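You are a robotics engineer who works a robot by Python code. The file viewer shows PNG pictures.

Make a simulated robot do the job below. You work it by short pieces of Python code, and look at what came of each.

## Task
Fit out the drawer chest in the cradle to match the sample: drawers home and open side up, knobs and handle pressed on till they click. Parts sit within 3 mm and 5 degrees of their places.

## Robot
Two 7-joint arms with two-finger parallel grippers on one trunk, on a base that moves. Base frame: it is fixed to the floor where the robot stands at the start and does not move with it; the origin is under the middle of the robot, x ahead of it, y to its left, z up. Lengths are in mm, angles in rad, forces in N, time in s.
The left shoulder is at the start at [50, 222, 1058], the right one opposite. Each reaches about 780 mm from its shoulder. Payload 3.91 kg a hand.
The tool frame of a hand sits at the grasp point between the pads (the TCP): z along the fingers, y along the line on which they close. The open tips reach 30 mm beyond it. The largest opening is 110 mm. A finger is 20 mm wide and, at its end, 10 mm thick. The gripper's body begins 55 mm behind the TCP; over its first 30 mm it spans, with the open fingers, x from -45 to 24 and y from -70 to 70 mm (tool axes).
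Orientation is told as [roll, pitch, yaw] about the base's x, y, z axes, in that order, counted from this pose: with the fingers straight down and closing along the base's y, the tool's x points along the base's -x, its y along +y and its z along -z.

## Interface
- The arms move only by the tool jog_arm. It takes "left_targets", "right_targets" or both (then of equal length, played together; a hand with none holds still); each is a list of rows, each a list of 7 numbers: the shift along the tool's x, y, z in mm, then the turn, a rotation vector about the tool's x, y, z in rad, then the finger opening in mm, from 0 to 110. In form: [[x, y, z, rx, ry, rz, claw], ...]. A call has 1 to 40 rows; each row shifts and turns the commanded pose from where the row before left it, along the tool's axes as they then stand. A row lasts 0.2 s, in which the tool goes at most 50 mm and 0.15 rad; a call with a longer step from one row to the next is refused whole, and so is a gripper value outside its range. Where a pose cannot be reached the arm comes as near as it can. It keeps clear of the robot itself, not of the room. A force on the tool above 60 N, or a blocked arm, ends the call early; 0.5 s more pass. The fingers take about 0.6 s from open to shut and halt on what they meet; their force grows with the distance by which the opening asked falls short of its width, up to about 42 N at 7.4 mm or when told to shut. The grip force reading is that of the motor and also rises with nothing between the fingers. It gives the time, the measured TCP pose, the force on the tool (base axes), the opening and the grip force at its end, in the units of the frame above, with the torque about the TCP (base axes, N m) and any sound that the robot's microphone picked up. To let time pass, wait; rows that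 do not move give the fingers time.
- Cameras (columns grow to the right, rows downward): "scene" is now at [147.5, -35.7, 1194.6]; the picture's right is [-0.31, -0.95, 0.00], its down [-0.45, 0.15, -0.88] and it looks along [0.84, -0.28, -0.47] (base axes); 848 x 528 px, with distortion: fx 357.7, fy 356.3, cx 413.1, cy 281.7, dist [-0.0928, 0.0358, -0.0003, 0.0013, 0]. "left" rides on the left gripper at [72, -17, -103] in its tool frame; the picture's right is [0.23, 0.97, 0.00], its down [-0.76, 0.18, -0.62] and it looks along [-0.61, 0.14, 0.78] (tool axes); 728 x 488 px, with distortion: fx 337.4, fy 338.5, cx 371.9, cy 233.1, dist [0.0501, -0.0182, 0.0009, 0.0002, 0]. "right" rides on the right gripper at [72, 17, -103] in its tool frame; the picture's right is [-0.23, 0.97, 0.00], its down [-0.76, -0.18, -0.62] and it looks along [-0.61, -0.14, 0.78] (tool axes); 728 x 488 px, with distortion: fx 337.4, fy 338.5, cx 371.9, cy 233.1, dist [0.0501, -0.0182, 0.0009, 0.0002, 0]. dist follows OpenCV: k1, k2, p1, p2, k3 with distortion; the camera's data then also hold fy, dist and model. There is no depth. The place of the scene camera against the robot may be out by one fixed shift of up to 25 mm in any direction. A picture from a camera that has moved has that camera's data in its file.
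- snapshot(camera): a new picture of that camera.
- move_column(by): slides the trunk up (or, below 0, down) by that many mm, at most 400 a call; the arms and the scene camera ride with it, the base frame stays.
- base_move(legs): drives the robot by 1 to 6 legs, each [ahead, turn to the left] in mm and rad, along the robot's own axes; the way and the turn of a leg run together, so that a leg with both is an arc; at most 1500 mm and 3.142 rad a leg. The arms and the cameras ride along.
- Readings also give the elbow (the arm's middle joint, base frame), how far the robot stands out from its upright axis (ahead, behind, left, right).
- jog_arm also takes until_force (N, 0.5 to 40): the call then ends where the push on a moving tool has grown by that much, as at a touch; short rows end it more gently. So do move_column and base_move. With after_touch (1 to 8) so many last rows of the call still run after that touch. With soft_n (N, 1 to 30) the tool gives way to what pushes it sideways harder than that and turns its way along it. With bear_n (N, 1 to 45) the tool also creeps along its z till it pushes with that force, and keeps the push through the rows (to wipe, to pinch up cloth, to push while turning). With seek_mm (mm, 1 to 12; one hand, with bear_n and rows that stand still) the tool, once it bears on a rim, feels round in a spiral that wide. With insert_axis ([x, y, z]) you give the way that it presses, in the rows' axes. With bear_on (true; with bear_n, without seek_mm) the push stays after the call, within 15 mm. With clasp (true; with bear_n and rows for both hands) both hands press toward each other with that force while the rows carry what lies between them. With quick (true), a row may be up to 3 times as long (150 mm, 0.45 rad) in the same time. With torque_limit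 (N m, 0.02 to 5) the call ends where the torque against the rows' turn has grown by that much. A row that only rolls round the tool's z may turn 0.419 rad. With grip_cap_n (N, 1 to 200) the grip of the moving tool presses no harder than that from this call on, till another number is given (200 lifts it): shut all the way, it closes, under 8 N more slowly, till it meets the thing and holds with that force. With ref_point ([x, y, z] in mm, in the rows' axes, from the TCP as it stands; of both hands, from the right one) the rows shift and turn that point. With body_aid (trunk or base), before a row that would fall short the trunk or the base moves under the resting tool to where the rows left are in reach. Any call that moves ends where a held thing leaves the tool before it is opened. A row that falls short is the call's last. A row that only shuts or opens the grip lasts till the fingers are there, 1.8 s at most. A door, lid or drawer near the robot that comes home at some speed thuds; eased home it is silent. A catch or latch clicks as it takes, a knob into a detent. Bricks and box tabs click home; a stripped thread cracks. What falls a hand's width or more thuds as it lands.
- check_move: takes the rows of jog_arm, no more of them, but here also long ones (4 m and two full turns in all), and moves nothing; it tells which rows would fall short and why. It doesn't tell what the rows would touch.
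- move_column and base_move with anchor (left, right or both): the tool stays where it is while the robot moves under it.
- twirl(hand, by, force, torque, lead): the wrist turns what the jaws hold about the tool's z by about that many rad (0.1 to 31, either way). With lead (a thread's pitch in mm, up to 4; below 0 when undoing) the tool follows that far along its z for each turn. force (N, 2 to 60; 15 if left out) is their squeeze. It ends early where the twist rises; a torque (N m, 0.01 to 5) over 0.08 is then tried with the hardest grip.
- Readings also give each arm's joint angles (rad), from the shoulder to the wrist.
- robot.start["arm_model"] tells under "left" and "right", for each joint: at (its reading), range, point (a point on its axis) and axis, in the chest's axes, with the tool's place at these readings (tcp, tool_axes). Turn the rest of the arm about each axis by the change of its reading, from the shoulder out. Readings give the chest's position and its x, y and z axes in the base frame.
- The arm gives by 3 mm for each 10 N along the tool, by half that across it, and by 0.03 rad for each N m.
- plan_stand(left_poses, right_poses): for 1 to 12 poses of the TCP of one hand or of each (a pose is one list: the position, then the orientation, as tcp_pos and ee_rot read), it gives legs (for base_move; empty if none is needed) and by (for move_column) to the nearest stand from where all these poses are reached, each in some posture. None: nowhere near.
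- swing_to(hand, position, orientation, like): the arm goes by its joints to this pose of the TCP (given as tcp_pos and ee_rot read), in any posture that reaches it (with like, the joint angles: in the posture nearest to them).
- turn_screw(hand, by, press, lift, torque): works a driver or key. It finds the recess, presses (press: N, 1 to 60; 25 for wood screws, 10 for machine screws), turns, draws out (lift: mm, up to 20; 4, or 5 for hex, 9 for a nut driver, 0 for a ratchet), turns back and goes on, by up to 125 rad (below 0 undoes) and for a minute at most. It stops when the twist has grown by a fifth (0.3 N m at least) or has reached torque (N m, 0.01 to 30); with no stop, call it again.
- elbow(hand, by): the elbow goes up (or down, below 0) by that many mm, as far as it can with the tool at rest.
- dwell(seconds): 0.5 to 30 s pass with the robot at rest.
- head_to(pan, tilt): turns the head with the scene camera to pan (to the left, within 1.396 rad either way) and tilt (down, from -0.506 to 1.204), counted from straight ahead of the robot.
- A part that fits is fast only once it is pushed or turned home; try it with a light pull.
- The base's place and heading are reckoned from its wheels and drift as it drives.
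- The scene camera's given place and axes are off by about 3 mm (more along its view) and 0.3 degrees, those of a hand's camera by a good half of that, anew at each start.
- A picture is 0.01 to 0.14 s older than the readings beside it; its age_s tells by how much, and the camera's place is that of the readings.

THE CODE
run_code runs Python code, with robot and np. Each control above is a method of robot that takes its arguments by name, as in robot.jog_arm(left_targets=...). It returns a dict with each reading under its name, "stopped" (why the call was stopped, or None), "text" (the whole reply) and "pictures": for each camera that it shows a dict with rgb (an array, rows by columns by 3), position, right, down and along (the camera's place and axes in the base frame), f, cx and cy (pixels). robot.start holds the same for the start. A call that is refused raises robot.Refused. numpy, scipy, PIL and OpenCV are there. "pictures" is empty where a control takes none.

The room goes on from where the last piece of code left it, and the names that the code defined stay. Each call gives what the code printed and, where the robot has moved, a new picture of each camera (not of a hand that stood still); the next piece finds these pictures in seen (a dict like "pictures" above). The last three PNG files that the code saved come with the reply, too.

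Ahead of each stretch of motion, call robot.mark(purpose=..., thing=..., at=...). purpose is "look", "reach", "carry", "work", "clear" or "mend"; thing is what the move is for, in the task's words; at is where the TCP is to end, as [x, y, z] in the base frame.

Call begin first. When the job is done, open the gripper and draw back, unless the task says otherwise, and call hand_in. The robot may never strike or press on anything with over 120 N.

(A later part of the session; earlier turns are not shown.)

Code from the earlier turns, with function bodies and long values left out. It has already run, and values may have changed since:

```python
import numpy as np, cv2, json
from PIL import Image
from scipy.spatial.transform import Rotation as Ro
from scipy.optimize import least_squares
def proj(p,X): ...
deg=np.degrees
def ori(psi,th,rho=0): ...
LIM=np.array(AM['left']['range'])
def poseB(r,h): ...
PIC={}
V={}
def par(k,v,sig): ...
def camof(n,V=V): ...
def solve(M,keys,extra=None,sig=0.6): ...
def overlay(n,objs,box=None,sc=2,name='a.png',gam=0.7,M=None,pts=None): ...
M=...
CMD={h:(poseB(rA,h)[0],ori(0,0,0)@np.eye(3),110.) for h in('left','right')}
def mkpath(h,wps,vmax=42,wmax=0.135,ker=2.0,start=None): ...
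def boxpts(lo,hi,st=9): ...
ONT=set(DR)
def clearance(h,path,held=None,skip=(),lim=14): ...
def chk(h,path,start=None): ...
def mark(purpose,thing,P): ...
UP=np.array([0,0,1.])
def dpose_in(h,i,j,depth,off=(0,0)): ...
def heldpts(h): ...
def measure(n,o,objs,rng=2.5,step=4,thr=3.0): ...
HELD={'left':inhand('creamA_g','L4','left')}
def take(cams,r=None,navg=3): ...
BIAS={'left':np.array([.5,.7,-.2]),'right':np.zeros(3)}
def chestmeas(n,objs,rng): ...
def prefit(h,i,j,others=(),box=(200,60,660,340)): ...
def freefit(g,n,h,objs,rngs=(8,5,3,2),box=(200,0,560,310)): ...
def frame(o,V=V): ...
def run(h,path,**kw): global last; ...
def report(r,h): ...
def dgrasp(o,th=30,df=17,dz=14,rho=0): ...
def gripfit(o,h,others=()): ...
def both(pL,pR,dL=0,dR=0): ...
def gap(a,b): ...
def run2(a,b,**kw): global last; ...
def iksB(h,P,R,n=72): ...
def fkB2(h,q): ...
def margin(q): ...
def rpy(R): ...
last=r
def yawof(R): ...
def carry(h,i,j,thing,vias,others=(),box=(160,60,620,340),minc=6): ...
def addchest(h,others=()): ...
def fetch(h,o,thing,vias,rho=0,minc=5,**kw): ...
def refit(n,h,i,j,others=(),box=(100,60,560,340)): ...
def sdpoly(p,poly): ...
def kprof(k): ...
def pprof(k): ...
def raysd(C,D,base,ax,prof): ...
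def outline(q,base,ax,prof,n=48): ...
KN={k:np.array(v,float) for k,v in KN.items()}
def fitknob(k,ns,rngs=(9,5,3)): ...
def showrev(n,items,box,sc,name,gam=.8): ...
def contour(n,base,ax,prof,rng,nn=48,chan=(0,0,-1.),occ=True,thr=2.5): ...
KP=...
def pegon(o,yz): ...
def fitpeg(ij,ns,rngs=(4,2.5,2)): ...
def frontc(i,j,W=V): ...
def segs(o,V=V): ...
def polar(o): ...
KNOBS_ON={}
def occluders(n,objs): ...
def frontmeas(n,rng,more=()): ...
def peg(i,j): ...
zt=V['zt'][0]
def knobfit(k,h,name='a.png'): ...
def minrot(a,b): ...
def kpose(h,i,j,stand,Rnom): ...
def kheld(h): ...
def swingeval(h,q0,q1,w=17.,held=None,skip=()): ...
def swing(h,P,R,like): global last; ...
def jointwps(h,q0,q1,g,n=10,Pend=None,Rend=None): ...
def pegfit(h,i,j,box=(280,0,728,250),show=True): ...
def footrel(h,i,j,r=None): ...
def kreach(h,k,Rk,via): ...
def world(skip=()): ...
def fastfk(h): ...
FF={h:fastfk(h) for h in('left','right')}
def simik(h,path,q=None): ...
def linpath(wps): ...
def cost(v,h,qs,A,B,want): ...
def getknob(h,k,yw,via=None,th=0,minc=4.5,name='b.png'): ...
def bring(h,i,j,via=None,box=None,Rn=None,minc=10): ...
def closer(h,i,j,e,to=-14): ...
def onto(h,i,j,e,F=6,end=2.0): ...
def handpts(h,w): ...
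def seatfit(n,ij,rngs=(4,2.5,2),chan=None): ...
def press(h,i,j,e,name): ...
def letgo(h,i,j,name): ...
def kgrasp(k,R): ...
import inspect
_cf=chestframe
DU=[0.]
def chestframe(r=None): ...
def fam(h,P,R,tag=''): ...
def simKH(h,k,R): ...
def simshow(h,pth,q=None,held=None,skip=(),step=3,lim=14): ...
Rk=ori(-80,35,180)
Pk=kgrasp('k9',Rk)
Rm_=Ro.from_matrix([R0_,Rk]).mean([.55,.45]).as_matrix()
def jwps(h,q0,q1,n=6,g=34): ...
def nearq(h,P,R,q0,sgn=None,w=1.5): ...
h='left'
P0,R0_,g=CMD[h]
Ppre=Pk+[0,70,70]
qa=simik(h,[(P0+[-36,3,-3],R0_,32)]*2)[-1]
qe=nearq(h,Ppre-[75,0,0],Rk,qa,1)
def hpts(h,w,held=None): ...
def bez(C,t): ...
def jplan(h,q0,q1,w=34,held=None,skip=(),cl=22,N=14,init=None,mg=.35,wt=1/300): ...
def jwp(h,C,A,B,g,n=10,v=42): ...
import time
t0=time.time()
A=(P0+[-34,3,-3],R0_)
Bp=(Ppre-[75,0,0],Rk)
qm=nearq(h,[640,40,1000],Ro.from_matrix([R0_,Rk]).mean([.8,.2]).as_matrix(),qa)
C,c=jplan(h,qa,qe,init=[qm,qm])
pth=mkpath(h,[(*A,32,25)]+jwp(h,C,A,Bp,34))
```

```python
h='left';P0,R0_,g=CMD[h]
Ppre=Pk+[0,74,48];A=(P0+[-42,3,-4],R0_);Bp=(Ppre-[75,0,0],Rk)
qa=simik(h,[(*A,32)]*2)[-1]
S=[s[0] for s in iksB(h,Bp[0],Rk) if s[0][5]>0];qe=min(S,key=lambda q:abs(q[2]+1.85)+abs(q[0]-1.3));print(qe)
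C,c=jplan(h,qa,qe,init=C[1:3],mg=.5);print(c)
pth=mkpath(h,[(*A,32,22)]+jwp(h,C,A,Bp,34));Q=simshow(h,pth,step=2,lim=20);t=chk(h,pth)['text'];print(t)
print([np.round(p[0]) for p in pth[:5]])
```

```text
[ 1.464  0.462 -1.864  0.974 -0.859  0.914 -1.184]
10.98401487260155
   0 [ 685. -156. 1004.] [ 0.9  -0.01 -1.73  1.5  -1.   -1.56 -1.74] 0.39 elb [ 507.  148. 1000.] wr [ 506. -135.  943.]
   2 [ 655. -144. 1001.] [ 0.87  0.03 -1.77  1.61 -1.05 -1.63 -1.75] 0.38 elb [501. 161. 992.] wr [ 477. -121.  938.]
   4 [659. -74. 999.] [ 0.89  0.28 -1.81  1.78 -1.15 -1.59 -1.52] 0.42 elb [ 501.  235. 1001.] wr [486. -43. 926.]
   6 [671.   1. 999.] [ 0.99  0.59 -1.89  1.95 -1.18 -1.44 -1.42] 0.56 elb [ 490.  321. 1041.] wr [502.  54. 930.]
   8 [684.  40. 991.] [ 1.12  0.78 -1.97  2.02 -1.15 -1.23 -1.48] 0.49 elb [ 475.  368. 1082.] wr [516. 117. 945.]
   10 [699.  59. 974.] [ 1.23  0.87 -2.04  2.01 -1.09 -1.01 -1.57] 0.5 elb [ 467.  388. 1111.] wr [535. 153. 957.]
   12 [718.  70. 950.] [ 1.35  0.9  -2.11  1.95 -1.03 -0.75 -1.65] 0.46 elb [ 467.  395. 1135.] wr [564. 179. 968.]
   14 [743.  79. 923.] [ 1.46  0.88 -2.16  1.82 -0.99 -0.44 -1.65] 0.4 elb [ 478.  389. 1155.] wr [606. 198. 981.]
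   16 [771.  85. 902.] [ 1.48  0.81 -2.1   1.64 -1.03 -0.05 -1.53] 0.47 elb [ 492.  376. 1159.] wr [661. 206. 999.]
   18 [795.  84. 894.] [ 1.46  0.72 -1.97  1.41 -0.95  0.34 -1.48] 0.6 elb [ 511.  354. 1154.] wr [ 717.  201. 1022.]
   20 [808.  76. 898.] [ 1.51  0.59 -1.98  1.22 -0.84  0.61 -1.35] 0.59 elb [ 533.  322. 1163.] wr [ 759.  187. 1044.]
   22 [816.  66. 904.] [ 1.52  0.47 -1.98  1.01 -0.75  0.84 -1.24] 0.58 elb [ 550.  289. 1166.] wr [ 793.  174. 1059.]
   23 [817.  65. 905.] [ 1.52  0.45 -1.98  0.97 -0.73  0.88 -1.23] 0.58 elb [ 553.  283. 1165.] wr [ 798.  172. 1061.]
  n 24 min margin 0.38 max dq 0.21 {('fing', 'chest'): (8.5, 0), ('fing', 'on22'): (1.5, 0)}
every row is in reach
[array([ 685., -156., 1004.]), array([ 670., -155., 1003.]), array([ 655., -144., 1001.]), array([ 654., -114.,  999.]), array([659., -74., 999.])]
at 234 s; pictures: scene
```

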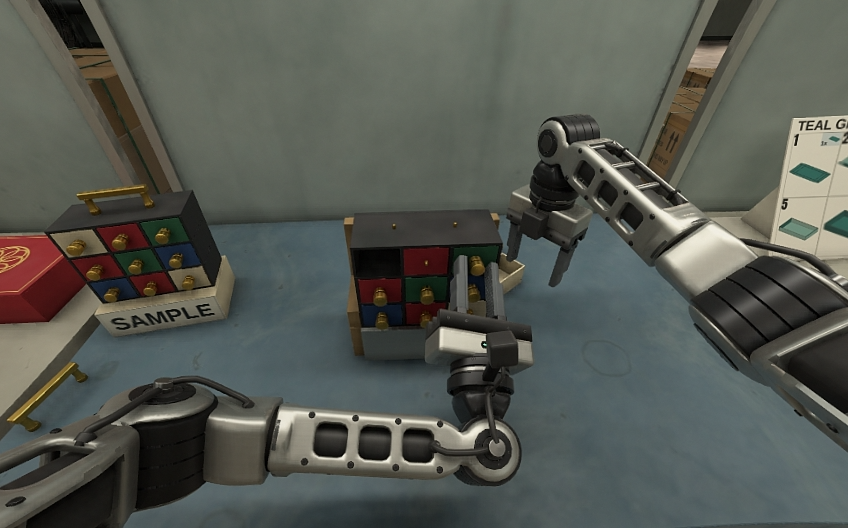

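```python
mark('reach','knob',pth[-1][0]);r=run('left',pth)
```

```text
left t 239.5 P [816.3, 64.6, 902.7] err [-0.4, -0.1, -2.2] rot [-0.41, 0.59, -0.02] F [-0.6, -0.3, -0.3] T [0.04, 0.01, -0.03] w 33.3 0.1 q [1.46, 0.46, -1.87, 0.96, -0.83, 0.92, -1.2] elb [550.0, 286.0, 1150.0]
at 240 s; pictures: scene, left
```

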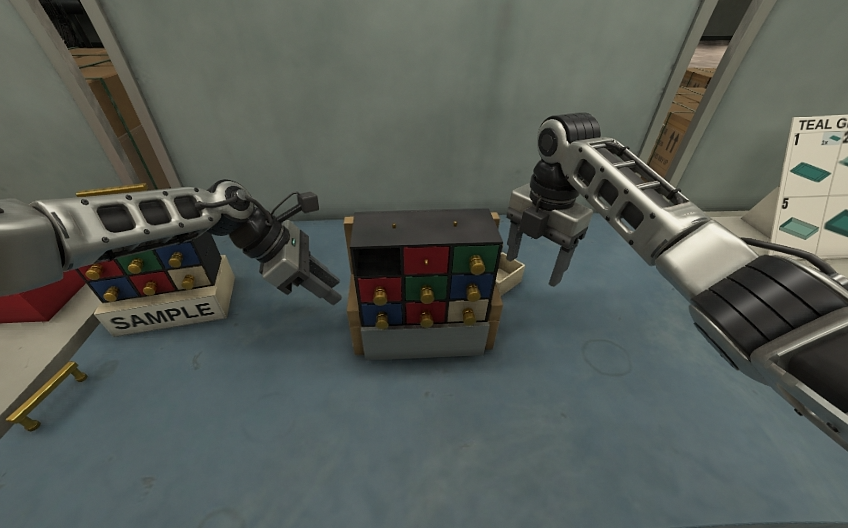

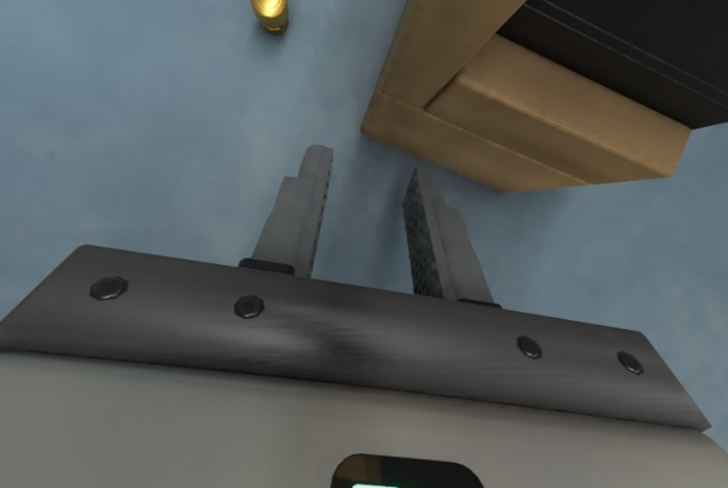

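```python
nsA=take(['scene','left','right'],navg=4);print(nsA)
n=nsA[0]
for rng in(3,2):
    M[(n,'fronts')]=frontmeas(n,rng,['knob']);M[(n,'chest')]=chestmeas(n,['chest','knob'],min(rng,3))
    solve({k:m for k,m in M.items() if k[0]==n},['n_'+n])
print(V['n_'+n],{ij:seatfit(n,ij) for ij in KNOBS_ON})
showrev(n,[(*peg(*ij),kprof(KP)) for ij in KNOBS_ON],(335,200,535,370),5,'a.png')
a=np.array(PIC[n]['p']['rgb'])[345:445,0:110];Image.fromarray(cv2.resize((255*(a/255)**.7).astype(np.uint8),None,fx=8,fy=8,interpolation=cv2.INTER_CUBIC)).save('b.png')
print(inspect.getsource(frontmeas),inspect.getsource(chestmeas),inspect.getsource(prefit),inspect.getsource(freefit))
```

```text
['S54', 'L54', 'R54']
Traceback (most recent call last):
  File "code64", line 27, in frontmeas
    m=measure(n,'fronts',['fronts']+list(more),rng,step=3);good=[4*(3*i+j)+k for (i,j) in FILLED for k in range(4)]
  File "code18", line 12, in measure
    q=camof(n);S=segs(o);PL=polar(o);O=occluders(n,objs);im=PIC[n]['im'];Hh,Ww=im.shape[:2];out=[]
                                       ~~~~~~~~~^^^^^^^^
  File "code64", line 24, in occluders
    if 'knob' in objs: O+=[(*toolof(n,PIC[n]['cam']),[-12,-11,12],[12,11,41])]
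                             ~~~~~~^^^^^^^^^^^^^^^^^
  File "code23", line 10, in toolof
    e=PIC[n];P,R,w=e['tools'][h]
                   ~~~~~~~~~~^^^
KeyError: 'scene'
at 240 s; pictures: none, as the robot has not moved
```

```python
n=nsA[0]
for rng in(3,2):
    M[(n,'fronts')]=frontmeas(n,rng);M[(n,'chest')]=chestmeas(n,['chest'],min(rng,3))
    solve({k:m for k,m in M.items() if k[0]==n},['n_'+n])
print(V['n_'+n],{ij:seatfit(n,ij) for ij in KNOBS_ON})
showrev(n,[(*peg(*ij),kprof(KP)) for ij in KNOBS_ON],(335,200,535,370),5,'a.png')
a=np.array(PIC[n]['p']['rgb'])[345:445,0:110];Image.fromarray(cv2.resize((255*(a/255)**.7).astype(np.uint8),None,fx=8,fy=8,interpolation=cv2.INTER_CUBIC)).save('b.png')
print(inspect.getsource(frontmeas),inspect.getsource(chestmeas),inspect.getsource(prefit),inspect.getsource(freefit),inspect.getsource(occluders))
```

```text
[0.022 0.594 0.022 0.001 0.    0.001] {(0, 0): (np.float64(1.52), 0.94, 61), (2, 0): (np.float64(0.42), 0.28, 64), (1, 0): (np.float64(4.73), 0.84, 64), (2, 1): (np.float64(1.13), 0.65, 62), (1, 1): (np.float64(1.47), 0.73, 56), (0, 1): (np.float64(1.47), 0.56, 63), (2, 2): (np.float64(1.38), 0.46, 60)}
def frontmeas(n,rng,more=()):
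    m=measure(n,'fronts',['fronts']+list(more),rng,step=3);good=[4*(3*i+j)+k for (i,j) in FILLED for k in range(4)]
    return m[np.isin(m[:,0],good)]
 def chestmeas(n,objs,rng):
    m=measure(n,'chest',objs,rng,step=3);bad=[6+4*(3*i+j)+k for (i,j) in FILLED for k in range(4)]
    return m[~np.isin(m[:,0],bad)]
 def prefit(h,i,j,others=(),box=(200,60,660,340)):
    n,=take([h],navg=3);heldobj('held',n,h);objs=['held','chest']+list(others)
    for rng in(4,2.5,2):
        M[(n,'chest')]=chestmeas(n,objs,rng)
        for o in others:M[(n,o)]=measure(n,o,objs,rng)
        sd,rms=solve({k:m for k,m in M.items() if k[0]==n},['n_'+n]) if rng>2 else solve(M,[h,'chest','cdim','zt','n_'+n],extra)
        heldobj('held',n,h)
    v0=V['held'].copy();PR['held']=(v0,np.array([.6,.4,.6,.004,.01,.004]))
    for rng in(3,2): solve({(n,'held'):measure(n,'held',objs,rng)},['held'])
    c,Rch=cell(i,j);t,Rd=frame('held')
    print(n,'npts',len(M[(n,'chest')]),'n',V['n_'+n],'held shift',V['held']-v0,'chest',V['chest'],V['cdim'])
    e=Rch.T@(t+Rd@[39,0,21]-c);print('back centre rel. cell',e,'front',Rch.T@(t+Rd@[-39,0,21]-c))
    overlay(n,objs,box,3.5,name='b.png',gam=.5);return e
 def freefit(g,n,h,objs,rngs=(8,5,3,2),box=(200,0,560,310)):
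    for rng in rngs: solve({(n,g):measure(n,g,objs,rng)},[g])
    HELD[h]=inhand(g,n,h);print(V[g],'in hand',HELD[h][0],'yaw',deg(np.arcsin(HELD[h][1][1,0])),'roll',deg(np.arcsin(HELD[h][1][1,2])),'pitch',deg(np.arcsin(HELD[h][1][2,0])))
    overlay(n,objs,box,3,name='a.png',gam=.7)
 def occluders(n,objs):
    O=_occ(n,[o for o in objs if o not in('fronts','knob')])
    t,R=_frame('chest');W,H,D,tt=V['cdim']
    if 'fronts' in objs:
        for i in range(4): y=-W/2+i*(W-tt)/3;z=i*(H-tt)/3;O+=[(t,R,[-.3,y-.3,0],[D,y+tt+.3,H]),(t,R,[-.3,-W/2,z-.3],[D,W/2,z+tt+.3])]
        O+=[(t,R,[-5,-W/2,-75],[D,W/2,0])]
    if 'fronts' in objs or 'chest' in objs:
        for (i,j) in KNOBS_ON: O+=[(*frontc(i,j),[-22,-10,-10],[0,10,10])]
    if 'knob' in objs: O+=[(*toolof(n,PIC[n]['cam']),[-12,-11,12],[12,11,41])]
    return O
at 240 s; pictures: a.png, b.png
```

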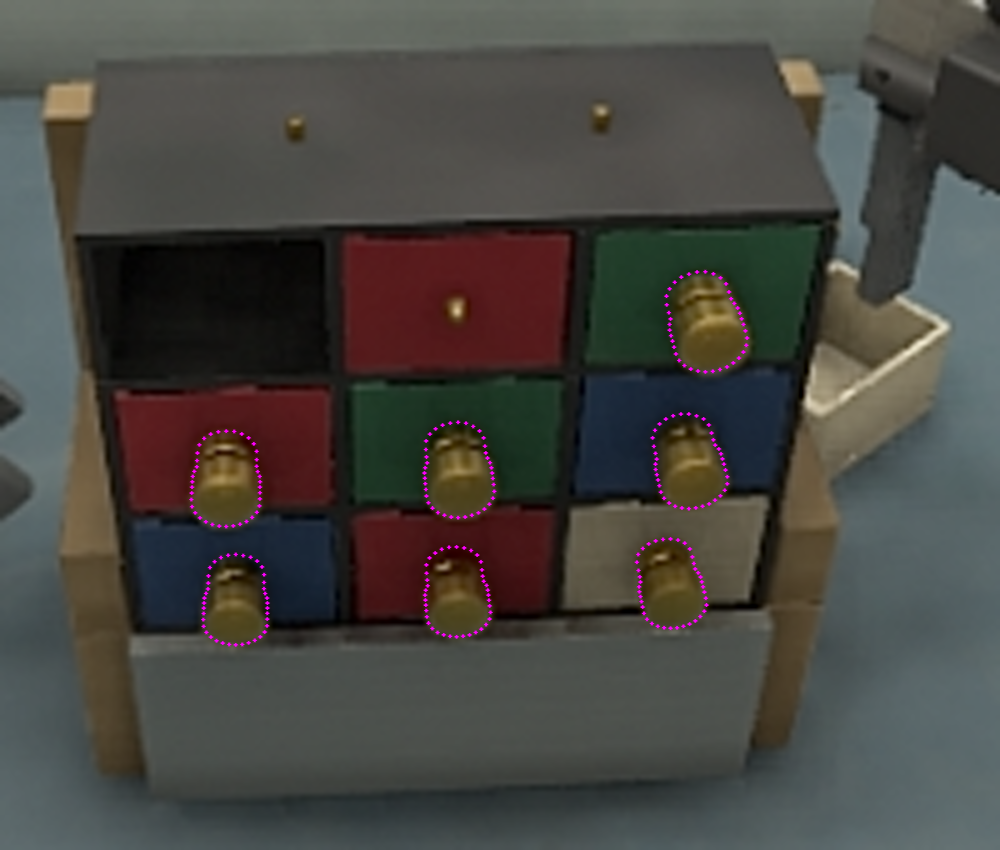

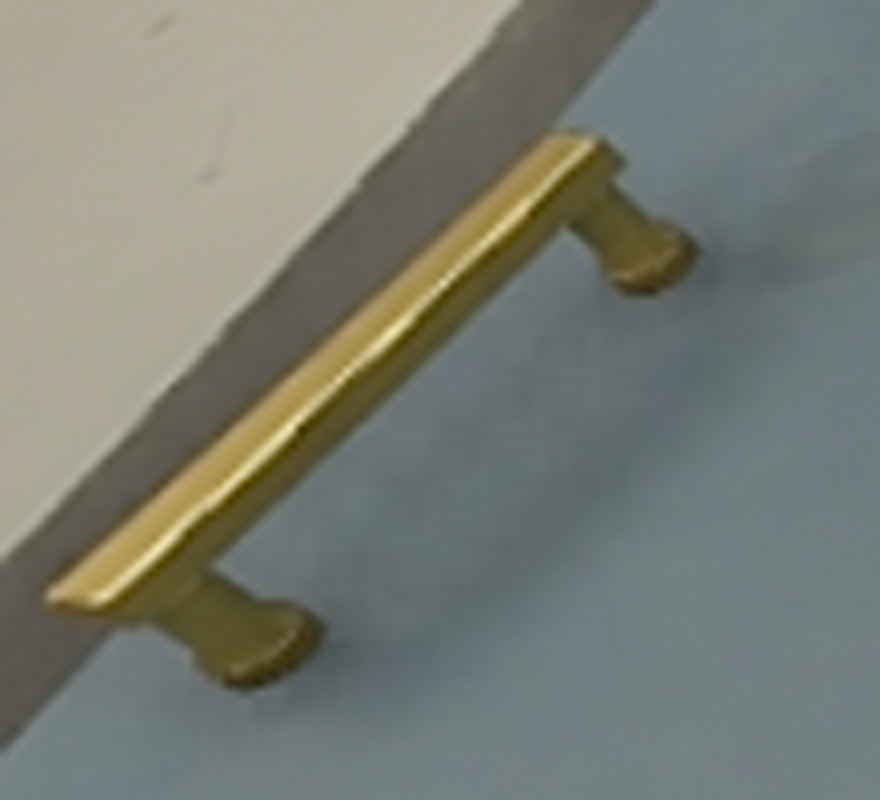

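```python
lastA=last;CMDA=dict(CMD)
mark('reach','drawer',CMD['right'][0]+[75,0,0])
r=robot.base_move(legs=[[75,0]]);print(r['text']);last=r
oA,AxA=_cf(lastA);oB,AxB=_cf(r);print(oA,oB,deg(np.arctan2(AxB[1,0],AxB[0,0])))
for h in('left','right'):
    P,R,g=CMDA[h];T=AxB@AxA.T;CMD[h]=(T@(P-oA)+oB,T@R,g);print(h,CMD[h][0],poseB(r,h)[0]-CMD[h][0],poseB(lastA,h)[0]-P)
```

```text
t: 240.8
left_tcp_pos: [870.5, -199.1, 902.1]
left_ee_rot: [0.009, 0.614, 1.451]
left_force: [-0.4, -1.1, -0.1]
left_ft_torque: [0.02, 0.02, -0.03]
left_grip_width: 33.3
left_grasp_force: 0.1
left_joint angles: [1.464, 0.457, -1.874, 0.958, -0.831, 0.922, -1.204]
left_elbow: [681.2, 91.9, 1150.8]
right_tcp_pos: [768.8, -529.9, 943.2]
right_ee_rot: [-0.002, -0.002, 1.921]
right_force: [0.1, 0.0, -0.5]
right_ft_torque: [0.01, 0.01, -0.03]
right_grip_width: 75.4
right_grasp_force: 0.2
right_joint angles: [1.15, 0.344, -0.763, 0.927, 0.848, -1.792, -1.887]
right_elbow: [483.1, -523.5, 1083.2]
trunk travel left (down, up): [-429.0, 54.0]
robot x, y, heading: [269.5, -136.6, -0.299]
stands out: [648.0, 293.0, 405.0, 381.0]
chest position: [273.5, -137.4, 1186.7]
chest axes: [[0.956, -0.2935, -0.0003], [0.2935, 0.956, 0.0], [0.0003, -0.0001, 1.0]]
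head pan, tilt: [-0.051, 0.721]
[ 226.561  -51.451 1186.3  ] [ 301.685  -51.646 1186.7  ] -0.10737364102689605
left [891.952  63.886 905.16 ] [-1.233 -0.405 -3.06 ] [-0.378 -0.078 -2.171]
right [ 889.87  -285.848  945.312] [ 0.066  3.25  -2.112] [ 0.032  2.559 -1.2  ]
at 241 s; pictures: scene, right, left
```

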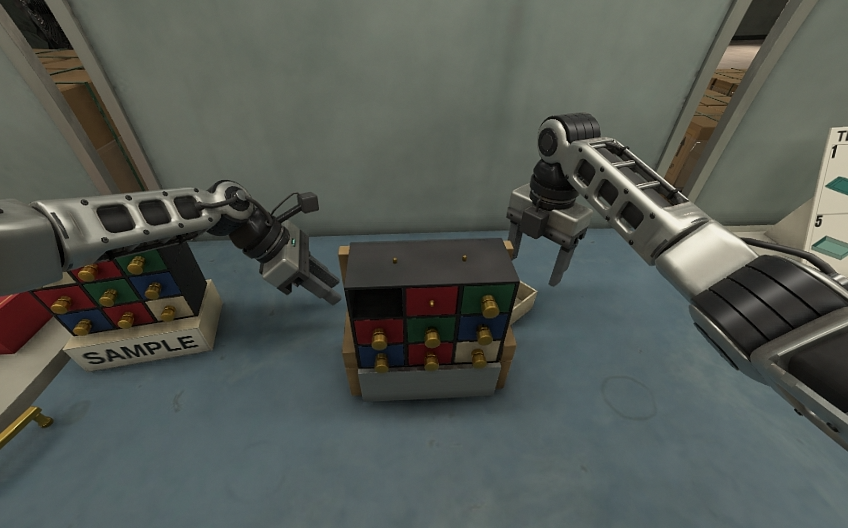

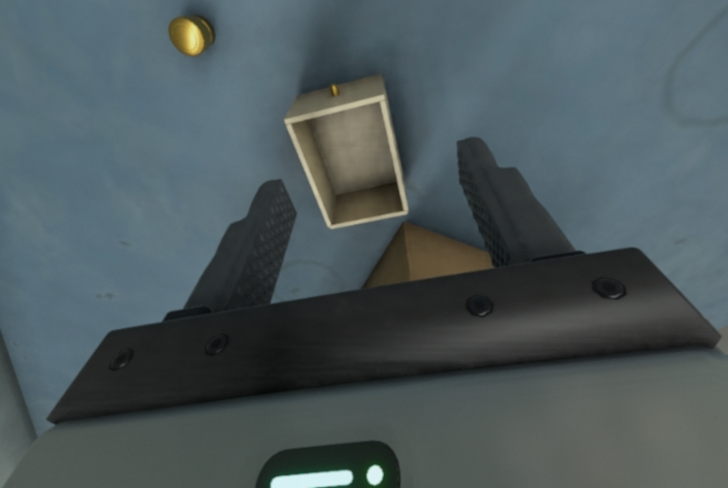

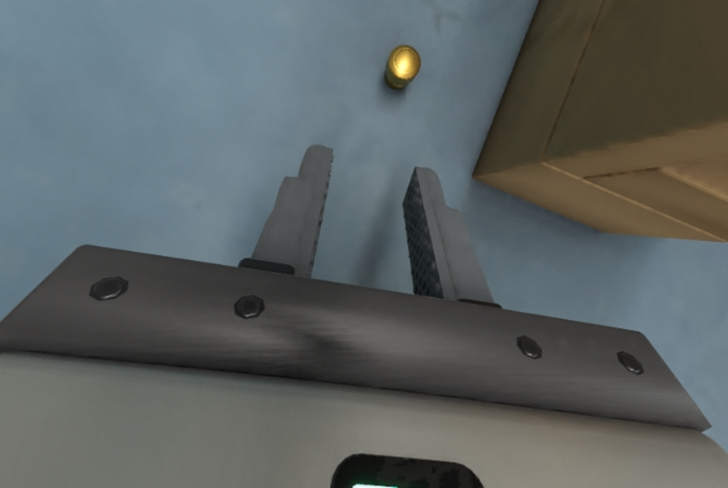

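```python
STAND=2;par('st2',[0,0,0],[8,8,.015])
nsB=take(['scene','left','right'],navg=4);print(nsB)
n=nsB[0];nr=nsB[2]
for rng in(5,3,2):
    M[(n,'fronts')]=frontmeas(n,rng);M[(n,'chest')]=chestmeas(n,['chest'],rng);M[(nr,'creamB')]=measure(nr,'creamB',['creamB'],rng+1)
    sd,rms=solve({k:m for k,m in M.items() if k[0] in(n,nr)},['st2','n_'+n,'n_'+nr])
    print(V['st2'],sd['st2'],V['n_'+n],V['n_'+nr],rms)
overlay(nr,['creamB'],(150,0,450,250),3.5,'a.png',pts=[np.r_[KN['k8'],zt+21]])
overlay(n,['chest','fronts'],(320,220,560,420),4,'b.png')
```

```text
['S55', 'L55', 'R55']
[-0.137  0.494 -0.001] [0.447 0.458 0.002] [-0.073  0.563 -0.208  0.001  0.     0.001] [ 0.031 -0.25  -0.267 -0.    -0.     0.   ] 0.5159559463184179
[-0.224  0.485 -0.001] [0.436 0.451 0.002] [-0.153  0.613 -0.086  0.001  0.     0.001] [ 0.066 -0.272 -0.279 -0.    -0.     0.   ] 0.3982830427035942
[-0.27   0.458 -0.001] [0.435 0.45  0.002] [-0.17   0.632 -0.038  0.001  0.001  0.001] [ 0.074 -0.281 -0.281 -0.    -0.     0.   ] 0.3643514583273285
at 241 s; pictures: a.png, b.png
```

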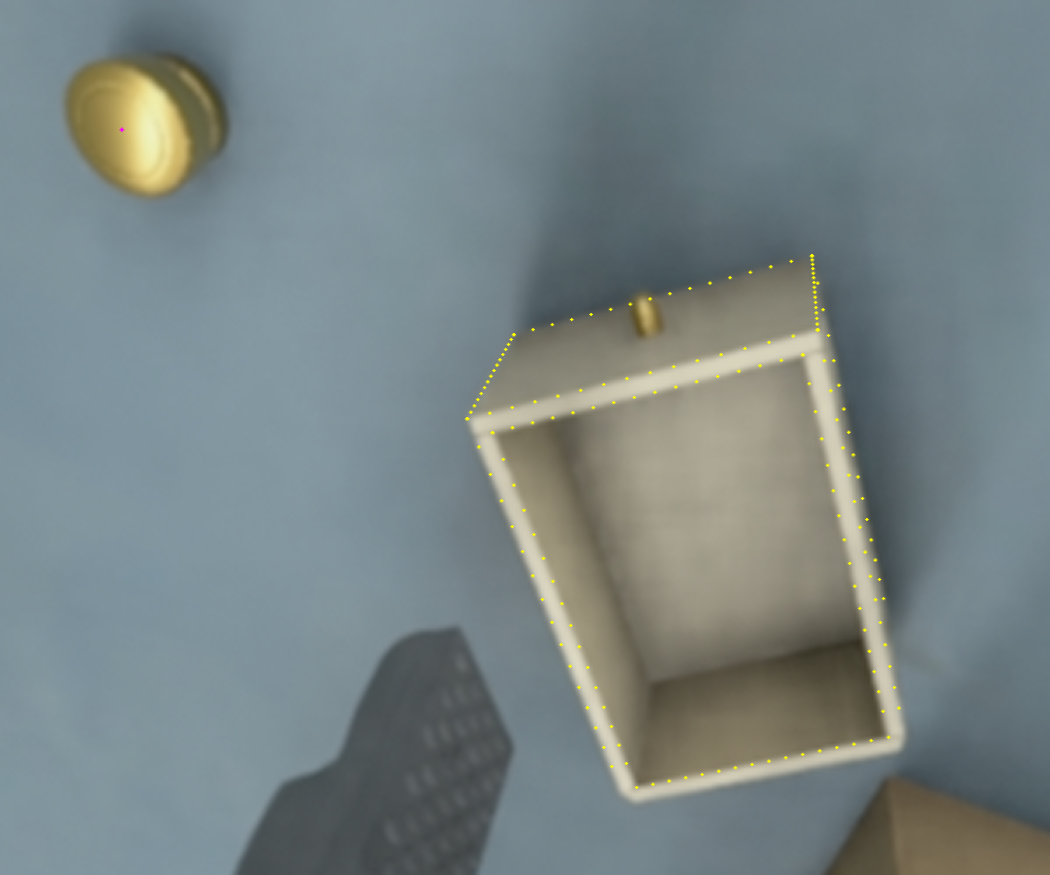

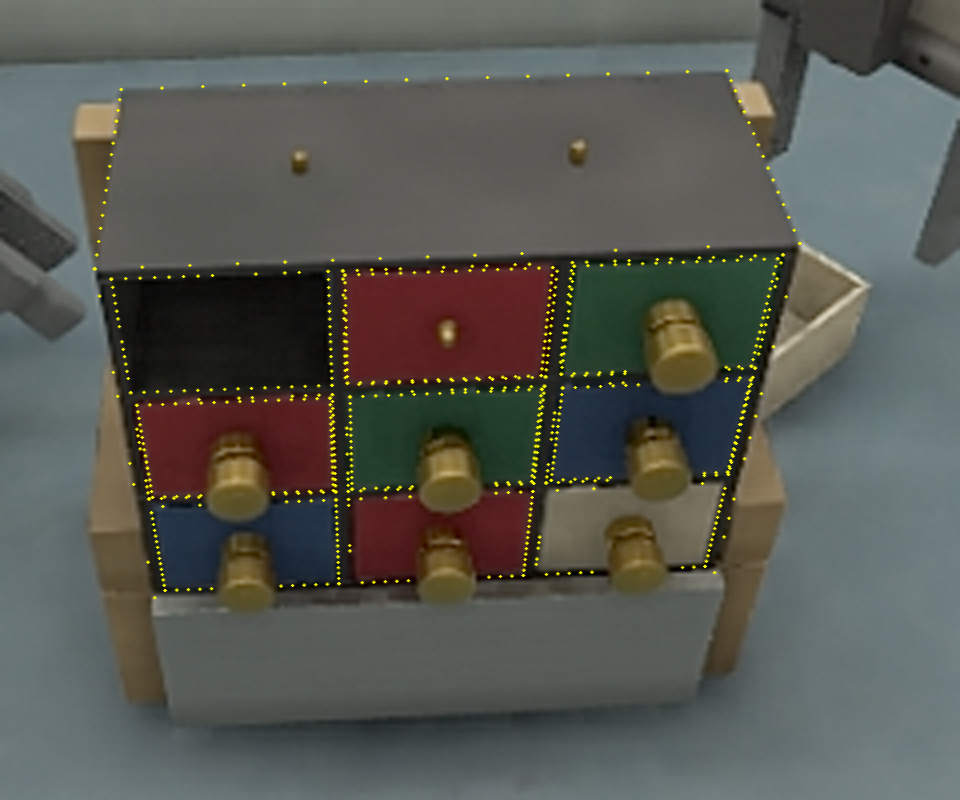

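```python
print(KN);ob,rs=fitknob('k8',[nsB[2]]);print(rs);ob,rs=fitknob('k9',[nsB[1],nsA[1]]);print(rs,KN)
q=camof(nsB[1]);u=proj(q,np.r_[KN['k9'],zt+10]).astype(int);showrev(nsB[1],[(np.r_[KN['k9'],zt],UP,kprof(KP))],(u[0]-40,u[1]-40,u[0]+40,u[1]+40),6,'a.png')
q=camof(nsB[2]);u=proj(q,np.r_[KN['k8'],zt+10]).astype(int);showrev(nsB[2],[(np.r_[KN['k8'],zt],UP,kprof(KP))],(u[0]-40,max(u[1]-40,0),u[0]+40,u[1]+40),6,'b.png')
h='right';P0,R0_,g=CMD[h]
P,R=dgrasp('creamB',th=0,df=16,dz=14.5);print(P,P0,BIAS)
pth=mkpath(h,[(P+[0,0,42],R,74,25),(P,R,72,22)]);Q=simshow(h,pth,step=2,lim=25)
t,Rd=frame('creamB');HELD[h]=(R.T@(t-P),R.T@Rd)
Pi,Ri=dpose_in(h,0,2,-14);print(Pi,Ri)
```

```text
{'k8': array([ 995.816, -281.794]), 'k9': array([894.116, -22.842])}
0.09354788054965191
0.16347356715822475 {'k8': array([ 995.507, -281.351]), 'k9': array([894.051, -21.963])}
[ 904.359 -274.587  865.712] [ 889.87  -285.848  945.312] {'left': array([-0.5,  2.3, -0.6]), 'right': array([ 0.5,  1.5, -0.6])}
   0 [ 892. -284.  940.] [ 1.15  0.34 -0.77  0.91  0.84 -1.78 -1.89] 0.23 elb [ 617. -360. 1083.] wr [ 892. -284. 1130.]
   2 [ 903. -276.  905.] [ 1.15  0.27 -0.79  0.76  0.82 -1.67 -1.95] 0.34 elb [ 622. -341. 1080.] wr [ 903. -276. 1095.]
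   4 [ 904. -275.  871.] [ 1.12  0.24 -0.81  0.66  0.8  -1.58 -1.99] 0.43 elb [ 621. -331. 1073.] wr [ 904. -275. 1061.]
   5 [ 904. -275.  866.] [ 1.12  0.23 -0.81  0.64  0.8  -1.56 -1.99] 0.44 elb [ 621. -329. 1072.] wr [ 904. -275. 1056.]
  n 6 min margin 0.23 max dq 0.08 {('fing', 'creamB'): (8.0, 5), ('fing', 'table'): (14.5, 5)}
[ 650.033  -32.282 1036.764] [[-1.     0.006 -0.005]
 [ 0.006  1.    -0.001]
 [ 0.005 -0.001 -1.   ]]
at 241 s; pictures: a.png, b.png
```

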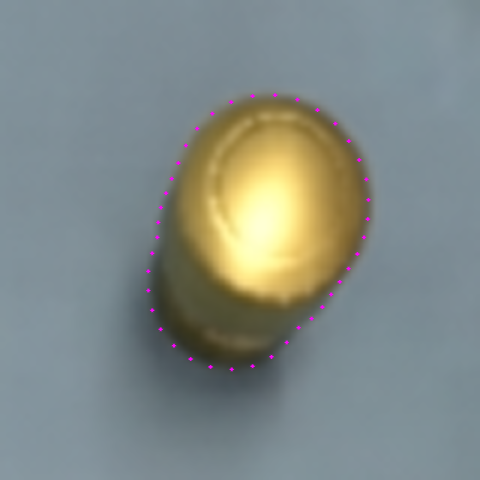

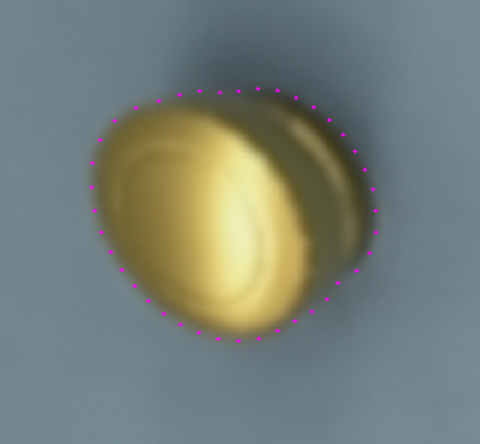

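```python
h='right';qg=Q[-1];Pg,Rg=P,R
ONT.discard('creamB')
A=(Pg+[-2,-3,40],Rg);Bp=(Pi+[-22,-6,1],Ri)
qa=simik(h,[(*A,47)]*2,qg)[-1]
for s in iksB(h,*Bp)[::3]:
    if s[0][5]<0: print(np.round(s[0],2),round(margin(s[0]),2),np.round(s[1]))
for name,wps in dict(a=[(*A,47,25),(np.array([840,-315,960.]),ori(95,0,0),47),(np.array([690,-300,1020.]),ori(45,0,0),47),(np.array([618,-190,1038.]),ori(10,0,0),47),(*Bp,47),(Pi,Ri,47,20)],
   b=[(*A,47,25),(np.array([885,-290,1000.]),ori(110,0,0),47),(np.array([800,-250,1100.]),ori(70,0,0),47),(np.array([680,-130,1100.]),ori(20,0,0),47),(Pi+[-22,-10,25],Ri,47),(Pi,Ri,47,20)]).items():
    pth=mkpath(h,wps,start=(Pg,Rg,47));print(name);simshow(h,pth,qg,heldpts(h),lim=25)
ONT.add('creamB')
```

```text
[ 2.59 -0.16 -2.38  1.93  2.76 -0.74  1.03] 0.11 [ 516. -212. 1428.]
[ 2.44 -0.02 -2.24  1.93  2.43 -0.86  1.29] 0.32 [ 553. -253. 1405.]
[ 2.26  0.1  -2.08  1.93  2.18 -1.02  1.47] 0.48 [ 587. -286. 1369.]
[ 2.07  0.19 -1.9   1.93  1.98 -1.21  1.59] 0.58 [ 615. -311. 1322.]
[ 1.86  0.23 -1.7   1.93  1.82 -1.42  1.66] 0.58 [ 634. -324. 1267.]
[ 1.64  0.24 -1.5   1.93  1.67 -1.63  1.7 ] 0.37 [ 644. -326. 1208.]
[ 1.43  0.2  -1.29  1.93  1.53 -1.85  1.71] 0.16 [ 644. -315. 1149.]
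a
   0 [ 904. -275.  872.] [ 1.12  0.24 -0.8   0.67  0.81 -1.58 -1.98] 0.43 elb [ 621. -331. 1073.] wr [ 904. -275. 1062.]
   3 [ 883. -289.  923.] [ 1.09  0.37 -0.74  0.97  0.83 -1.77 -1.72] 0.23 elb [ 608. -368. 1068.] wr [ 883. -289. 1113.]
   6 [ 837. -312.  960.] [ 0.98  0.5  -0.61  1.31  0.85 -1.96 -1.25] 0.04 elb [ 582. -406. 1051.] wr [ 837. -312. 1150.]
   9 [ 771. -308.  988.] [ 0.83  0.55 -0.45  1.68  0.89 -2.18 -0.71] -0.17 elb [ 554. -421. 1024.] wr [ 771. -308. 1178.]
   12 [ 703. -300. 1015.] [ 0.7   0.5  -0.28  1.99  0.92 -2.42 -0.19] -0.41 elb [ 536. -412.  997.] wr [ 703. -300. 1205.]
   15 [ 652. -241. 1030.] [ 0.66  0.24 -0.26  2.19  0.83 -2.67  0.38] -0.66 elb [ 545. -339.  969.] wr [ 652. -241. 1220.]
   18 [ 620. -155. 1038.] [ 0.66 -0.08 -0.43  2.22  0.61 -2.79  0.83] -0.78 elb [ 546. -242.  963.] wr [ 621. -155. 1228.]
   21 [ 634.  -44. 1037.] [ 0.71 -0.3  -0.62  1.92  0.43 -2.63  1.03] -0.63 elb [ 547. -174.  985.] wr [ 635.  -44. 1227.]
   23 [ 650.  -32. 1037.] [ 0.75 -0.31 -0.62  1.84  0.42 -2.58  1.02] -0.57 elb [ 554. -171.  993.] wr [ 651.  -32. 1227.]
  n 24 min margin -0.79 max dq 0.2 {('fing', 'table'): (20.9, 0), ('held', 'table'): (6.4, 0), ('held', 'on22'): (18.4, 16), ('held', 'on21'): (23.7, 16), ('held', 'on11'): (24.3, 20), ('held', 'on01'): (18.4, 23), ('held', 'chest'): (13.0, 23)}
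b
   0 [ 904. -275.  872.] [ 1.12  0.24 -0.8   0.67  0.81 -1.58 -1.98] 0.43 elb [ 621. -331. 1073.] wr [ 904. -275. 1062.]
   3 [ 892. -285.  962.] [ 1.18  0.34 -0.74  0.93  0.83 -1.83 -1.72] 0.17 elb [ 620. -360. 1090.] wr [ 892. -285. 1152.]
   6 [ 851. -274. 1040.] [ 1.17  0.38 -0.61  1.23  0.85 -2.11 -1.18] -0.1 elb [ 617. -373. 1093.] wr [ 851. -274. 1230.]
   9 [ 802. -249. 1094.] [ 1.16  0.31 -0.48  1.47  0.86 -2.36 -0.63] -0.36 elb [ 620. -358. 1087.] wr [ 802. -249. 1284.]
   12 [ 747. -197. 1100.] [ 1.05  0.13 -0.38  1.7   0.79 -2.57 -0.05] -0.56 elb [ 618. -306. 1056.] wr [ 747. -197. 1290.]
   15 [ 691. -141. 1099.] [ 0.95 -0.12 -0.36  1.87  0.62 -2.74  0.46] -0.73 elb [ 602. -232. 1030.] wr [ 691. -141. 1289.]
   18 [ 638.  -55. 1065.] [ 0.76 -0.37 -0.54  1.92  0.34 -2.73  0.89] -0.72 elb [ 553. -158. 1000.] wr [ 639.  -55. 1255.]
   21 [ 650.  -32. 1037.] [ 0.72 -0.36 -0.59  1.84  0.29 -2.6   0.92] -0.59 elb [ 545. -159.  990.] wr [ 651.  -32. 1227.]
   21 [ 650.  -32. 1037.] [ 0.72 -0.36 -0.59  1.84  0.29 -2.6   0.92] -0.59 elb [ 545. -159.  990.] wr [ 651.  -32. 1227.]
  n 22 min margin -0.76 max dq 0.2 {('fing', 'table'): (21.0, 0), ('held', 'table'): (6.5, 0), ('held', 'chest'): (0.0, 7), ('held', 'on12'): (20.0, 17), ('held', 'on01'): (18.4, 21)}
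at 241 s; pictures: none, as the robot has not moved
```

```python
h='right';ONT.discard('creamB')
pre=mkpath(h,[(Pg+[0,0,42],Rg,74,25),(Pg,Rg,72,22)])
wa=[(*A,47,25),(np.array([840,-315,960.]),ori(95,0,0),47),(np.array([690,-300,1020.]),ori(45,0,0),47),(np.array([618,-190,1038.]),ori(10,0,0),47),(*Bp,47),(Pi,Ri,47,20)]
print(chk(h,pre+mkpath(h,wa,start=(Pg,Rg,47)))['text'])
qe=[s[0] for s in iksB(h,*Bp) if s[0][5]<0];qe=min(qe,key=lambda q:abs(q[0]-1.8))
qm=nearq(h,[720,-320,1000],ori(60,10,0),(qa+qe)/2,-1)
C,c=jplan(h,qa,qe,56,heldpts(h),init=[qm,qm],mg=.4,cl=30);print(c)
pth=mkpath(h,[(*A,47,25)]+jwp(h,C,A,Bp,47)+[(Pi,Ri,47,20)],start=(Pg,Rg,47));simshow(h,pth,qg,heldpts(h),lim=25,step=2)
print([np.round(p[1][:,2],2) for p in pth[::3]]);print(chk(h,pre+pth)['text'])
ONT.add('creamB')
```

```text
every row is in reach
16.33900328991064
   0 [ 904. -275.  872.] [ 1.12  0.24 -0.8   0.67  0.81 -1.58 -1.99] 0.43 elb [ 621. -331. 1073.] wr [ 904. -275. 1062.]
   2 [ 903. -282.  908.] [ 1.13  0.31 -0.76  0.8   0.83 -1.66 -1.91] 0.34 elb [ 617. -351. 1076.] wr [ 898. -288. 1097.]
   4 [ 903. -303.  930.] [ 1.06  0.42 -0.65  0.98  0.89 -1.64 -1.73] 0.36 elb [ 600. -384. 1065.] wr [ 879. -330. 1117.]
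   6 [ 878. -319.  959.] [ 0.94  0.54 -0.5   1.23  0.98 -1.69 -1.5 ] 0.32 elb [ 572. -418. 1047.] wr [ 841. -368. 1139.]
   8 [ 812. -316.  985.] [ 0.79  0.63 -0.35  1.53  1.13 -1.85 -1.2 ] 0.16 elb [ 539. -443. 1028.] wr [ 787. -381. 1162.]
   10 [ 734. -299.  996.] [ 0.67  0.66 -0.27  1.78  1.29 -2.04 -0.9 ] -0.03 elb [ 514. -452. 1012.] wr [ 739. -368. 1172.]
   12 [ 659. -277. 1002.] [ 0.6   0.64 -0.25  1.98  1.45 -2.22 -0.52] -0.22 elb [ 503. -448.  998.] wr [ 700. -337. 1177.]
   14 [ 612. -252. 1008.] [ 0.61  0.57 -0.32  2.11  1.57 -2.35 -0.08] -0.35 elb [ 512. -431.  990.] wr [ 675. -291. 1183.]
   16 [ 600. -223. 1014.] [ 0.69  0.49 -0.45  2.14  1.59 -2.41  0.32] -0.4 elb [ 535. -406.  992.] wr [ 665. -243. 1192.]
   18 [ 604. -189. 1020.] [ 0.78  0.38 -0.57  2.13  1.53 -2.43  0.66] -0.42 elb [ 559. -375.  998.] wr [ 660. -196. 1202.]
   20 [ 613. -151. 1026.] [ 0.85  0.27 -0.68  2.09  1.42 -2.43  0.95] -0.42 elb [ 580. -340. 1007.] wr [ 655. -150. 1211.]
   22 [ 620. -105. 1031.] [ 0.91  0.14 -0.76  2.04  1.29 -2.4   1.21] -0.4 elb [ 593. -303. 1015.] wr [ 646. -105. 1219.]
   24 [ 626.  -58. 1036.] [ 0.95  0.01 -0.84  1.97  1.14 -2.37  1.45] -0.37 elb [ 602. -264. 1025.] wr [ 634.  -59. 1225.]
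   26 [ 645.  -34. 1037.] [ 1.   -0.04 -0.88  1.86  1.06 -2.33  1.49] -0.32 elb [ 608. -248. 1037.] wr [ 646.  -33. 1227.]
   27 [ 650.  -32. 1037.] [ 1.01 -0.04 -0.88  1.84  1.06 -2.32  1.47] -0.31 elb [ 609. -248. 1039.] wr [ 651.  -32. 1227.]
  n 28 min margin -0.42 max dq 0.22 {('fing', 'table'): (20.8, 0), ('held', 'table'): (6.3, 0), ('held', 'on11'): (20.6, 23), ('held', 'on01'): (18.4, 27), ('held', 'chest'): (13.0, 27)}
[array([ 0.,  0., -1.]), array([ 0.07,  0.08, -0.99]), array([ 0.19,  0.26, -0.95]), array([ 0.06,  0.37, -0.93]), array([-0.21,  0.31, -0.92]), array([-0.35,  0.15, -0.92]), array([-0.3 ,  0.04, -0.95]), array([-0.18, -0.01, -0.98]), array([-0.04,  0.  , -1.  ]), array([-0.01, -0.  , -1.  ])]
every row is in reach
at 241 s; pictures: scene
```

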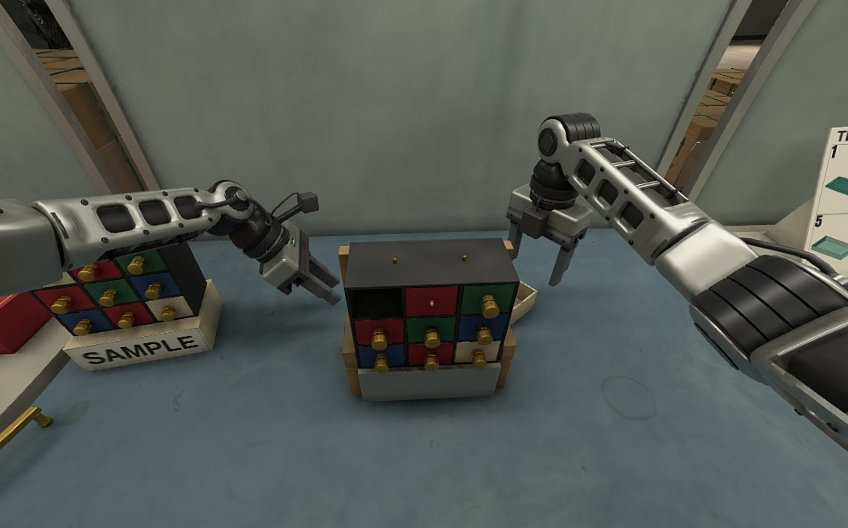

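```python
h='right';BIAS['right']=np.array([.2,2.4,-1.3])
n=fetch(h,'creamB','drawer',lambda P0,R0_,g,P,R:[],th=0,df=16,dz=14.5)
```

```text
6 {('fing', 'creamB'): (6.4, 5)}
every row is in reach
right t 242.8 P [904.2, -274.0, 864.9] err [0.1, 3.0, -2.1] rot [0.16, 0.27, 0.17] F [-0.5, -0.3, 0.2] T [-0.02, 0.03, -0.03] w 55.5 37.5 q [1.12, 0.22, -0.8, 0.63, 0.8, -1.56, -2.0] elb [620.0, -326.0, 1070.0]
[ 889.981 -256.856  822.235   -0.001   -0.001    2.228] in hand [-21.843   0.308  42.903] yaw -0.29498541889429325 roll 0.09223925407287621 pitch 0.2573479767042265
at 243 s; pictures: scene, right, a.png
```

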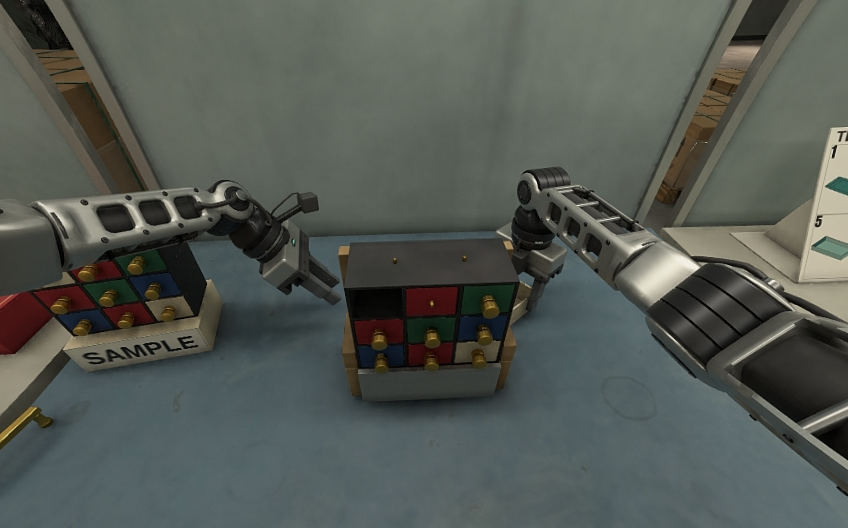

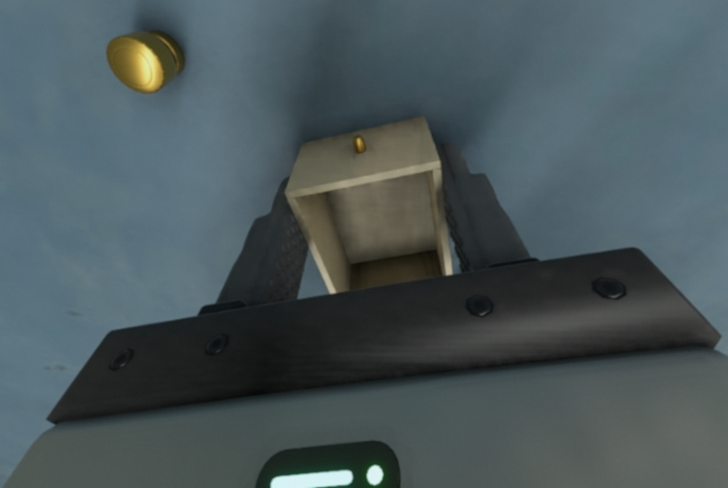

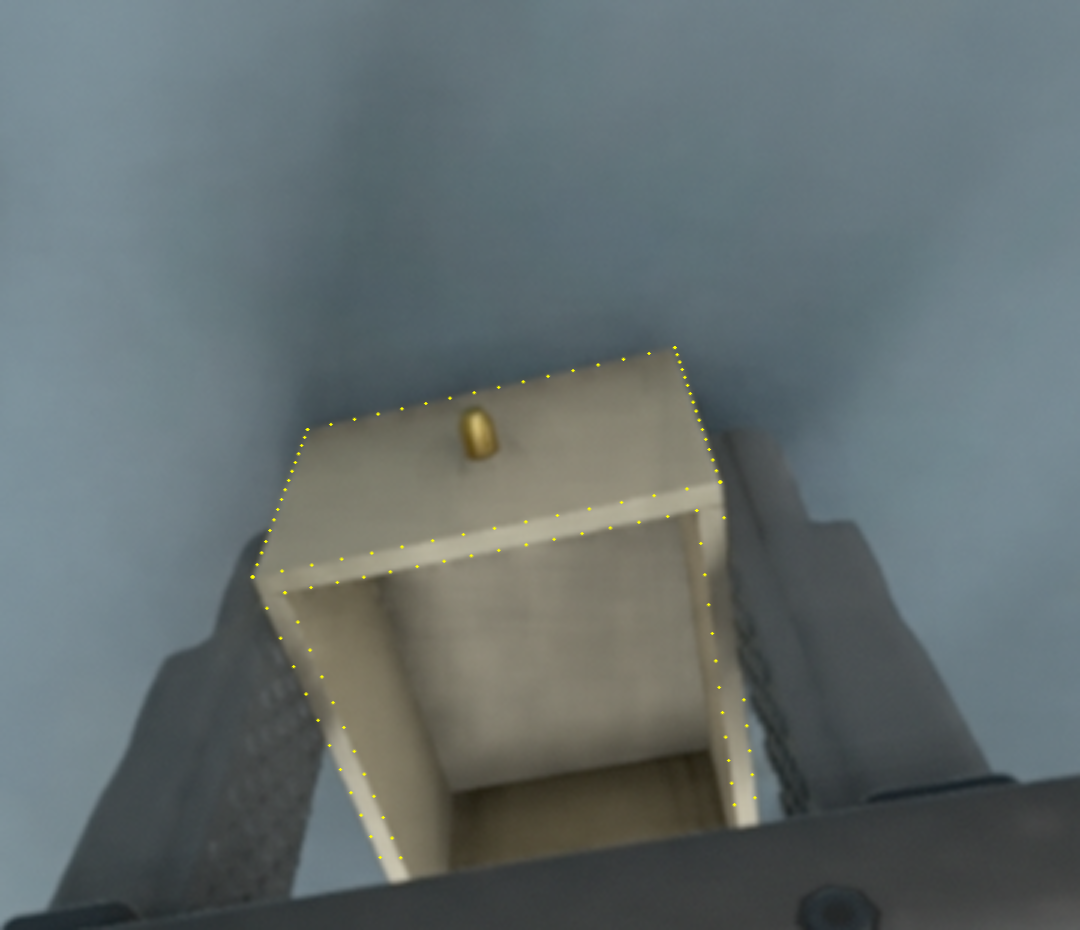

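```python
h='right';P0,R0_,g=CMD[h];BIAS[h]=np.array([.3,2.,-.8])
Pi,Ri=dpose_in(h,0,2,-14);Pi=Pi-BIAS[h]
wa=[(P0+[-2,-3,40],R0_,g,25),(np.array([840,-315,960.]),ori(95,0,0),g),(np.array([690,-300,1020.]),ori(45,0,0),g),(np.array([620,-190,1036.]),ori(10,0,0),g),(Pi+[-22,-6,1],Ri,g),(Pi,Ri,g,16)]
pth=mkpath(h,wa);cl=clearance(h,pth,heldpts(h),lim=22);print(cl)
t=chk(h,pth+[(Pi+[31,0,0],Ri,g),(Pi+[62,0,0],Ri,g)])['text'];print(t);assert 'every row' in t
mark('carry','drawer',dpose_in(h,0,2,48)[0]);r=run(h,pth)
```

```text
{('held', 'table'): (9.1, 0), ('held', 'on22'): (17.0, 18), ('held', 'on01'): (19.2, 23), ('held', 'chest'): (13.3, 23)}
every row is in reach
right t 248.0 P [652.1, -33.2, 1035.2] err [1.5, 1.6, -0.7] rot [0.15, 0.18, 0.22] F [-1.2, 0.7, -0.3] T [-0.01, 0.02, 0.01] w 55.5 37.5 q [1.57, 0.22, -1.44, 1.84, 1.61, -1.7, 1.62] elb [648.0, -320.0, 1187.0]
at 248 s; pictures: scene, right
```

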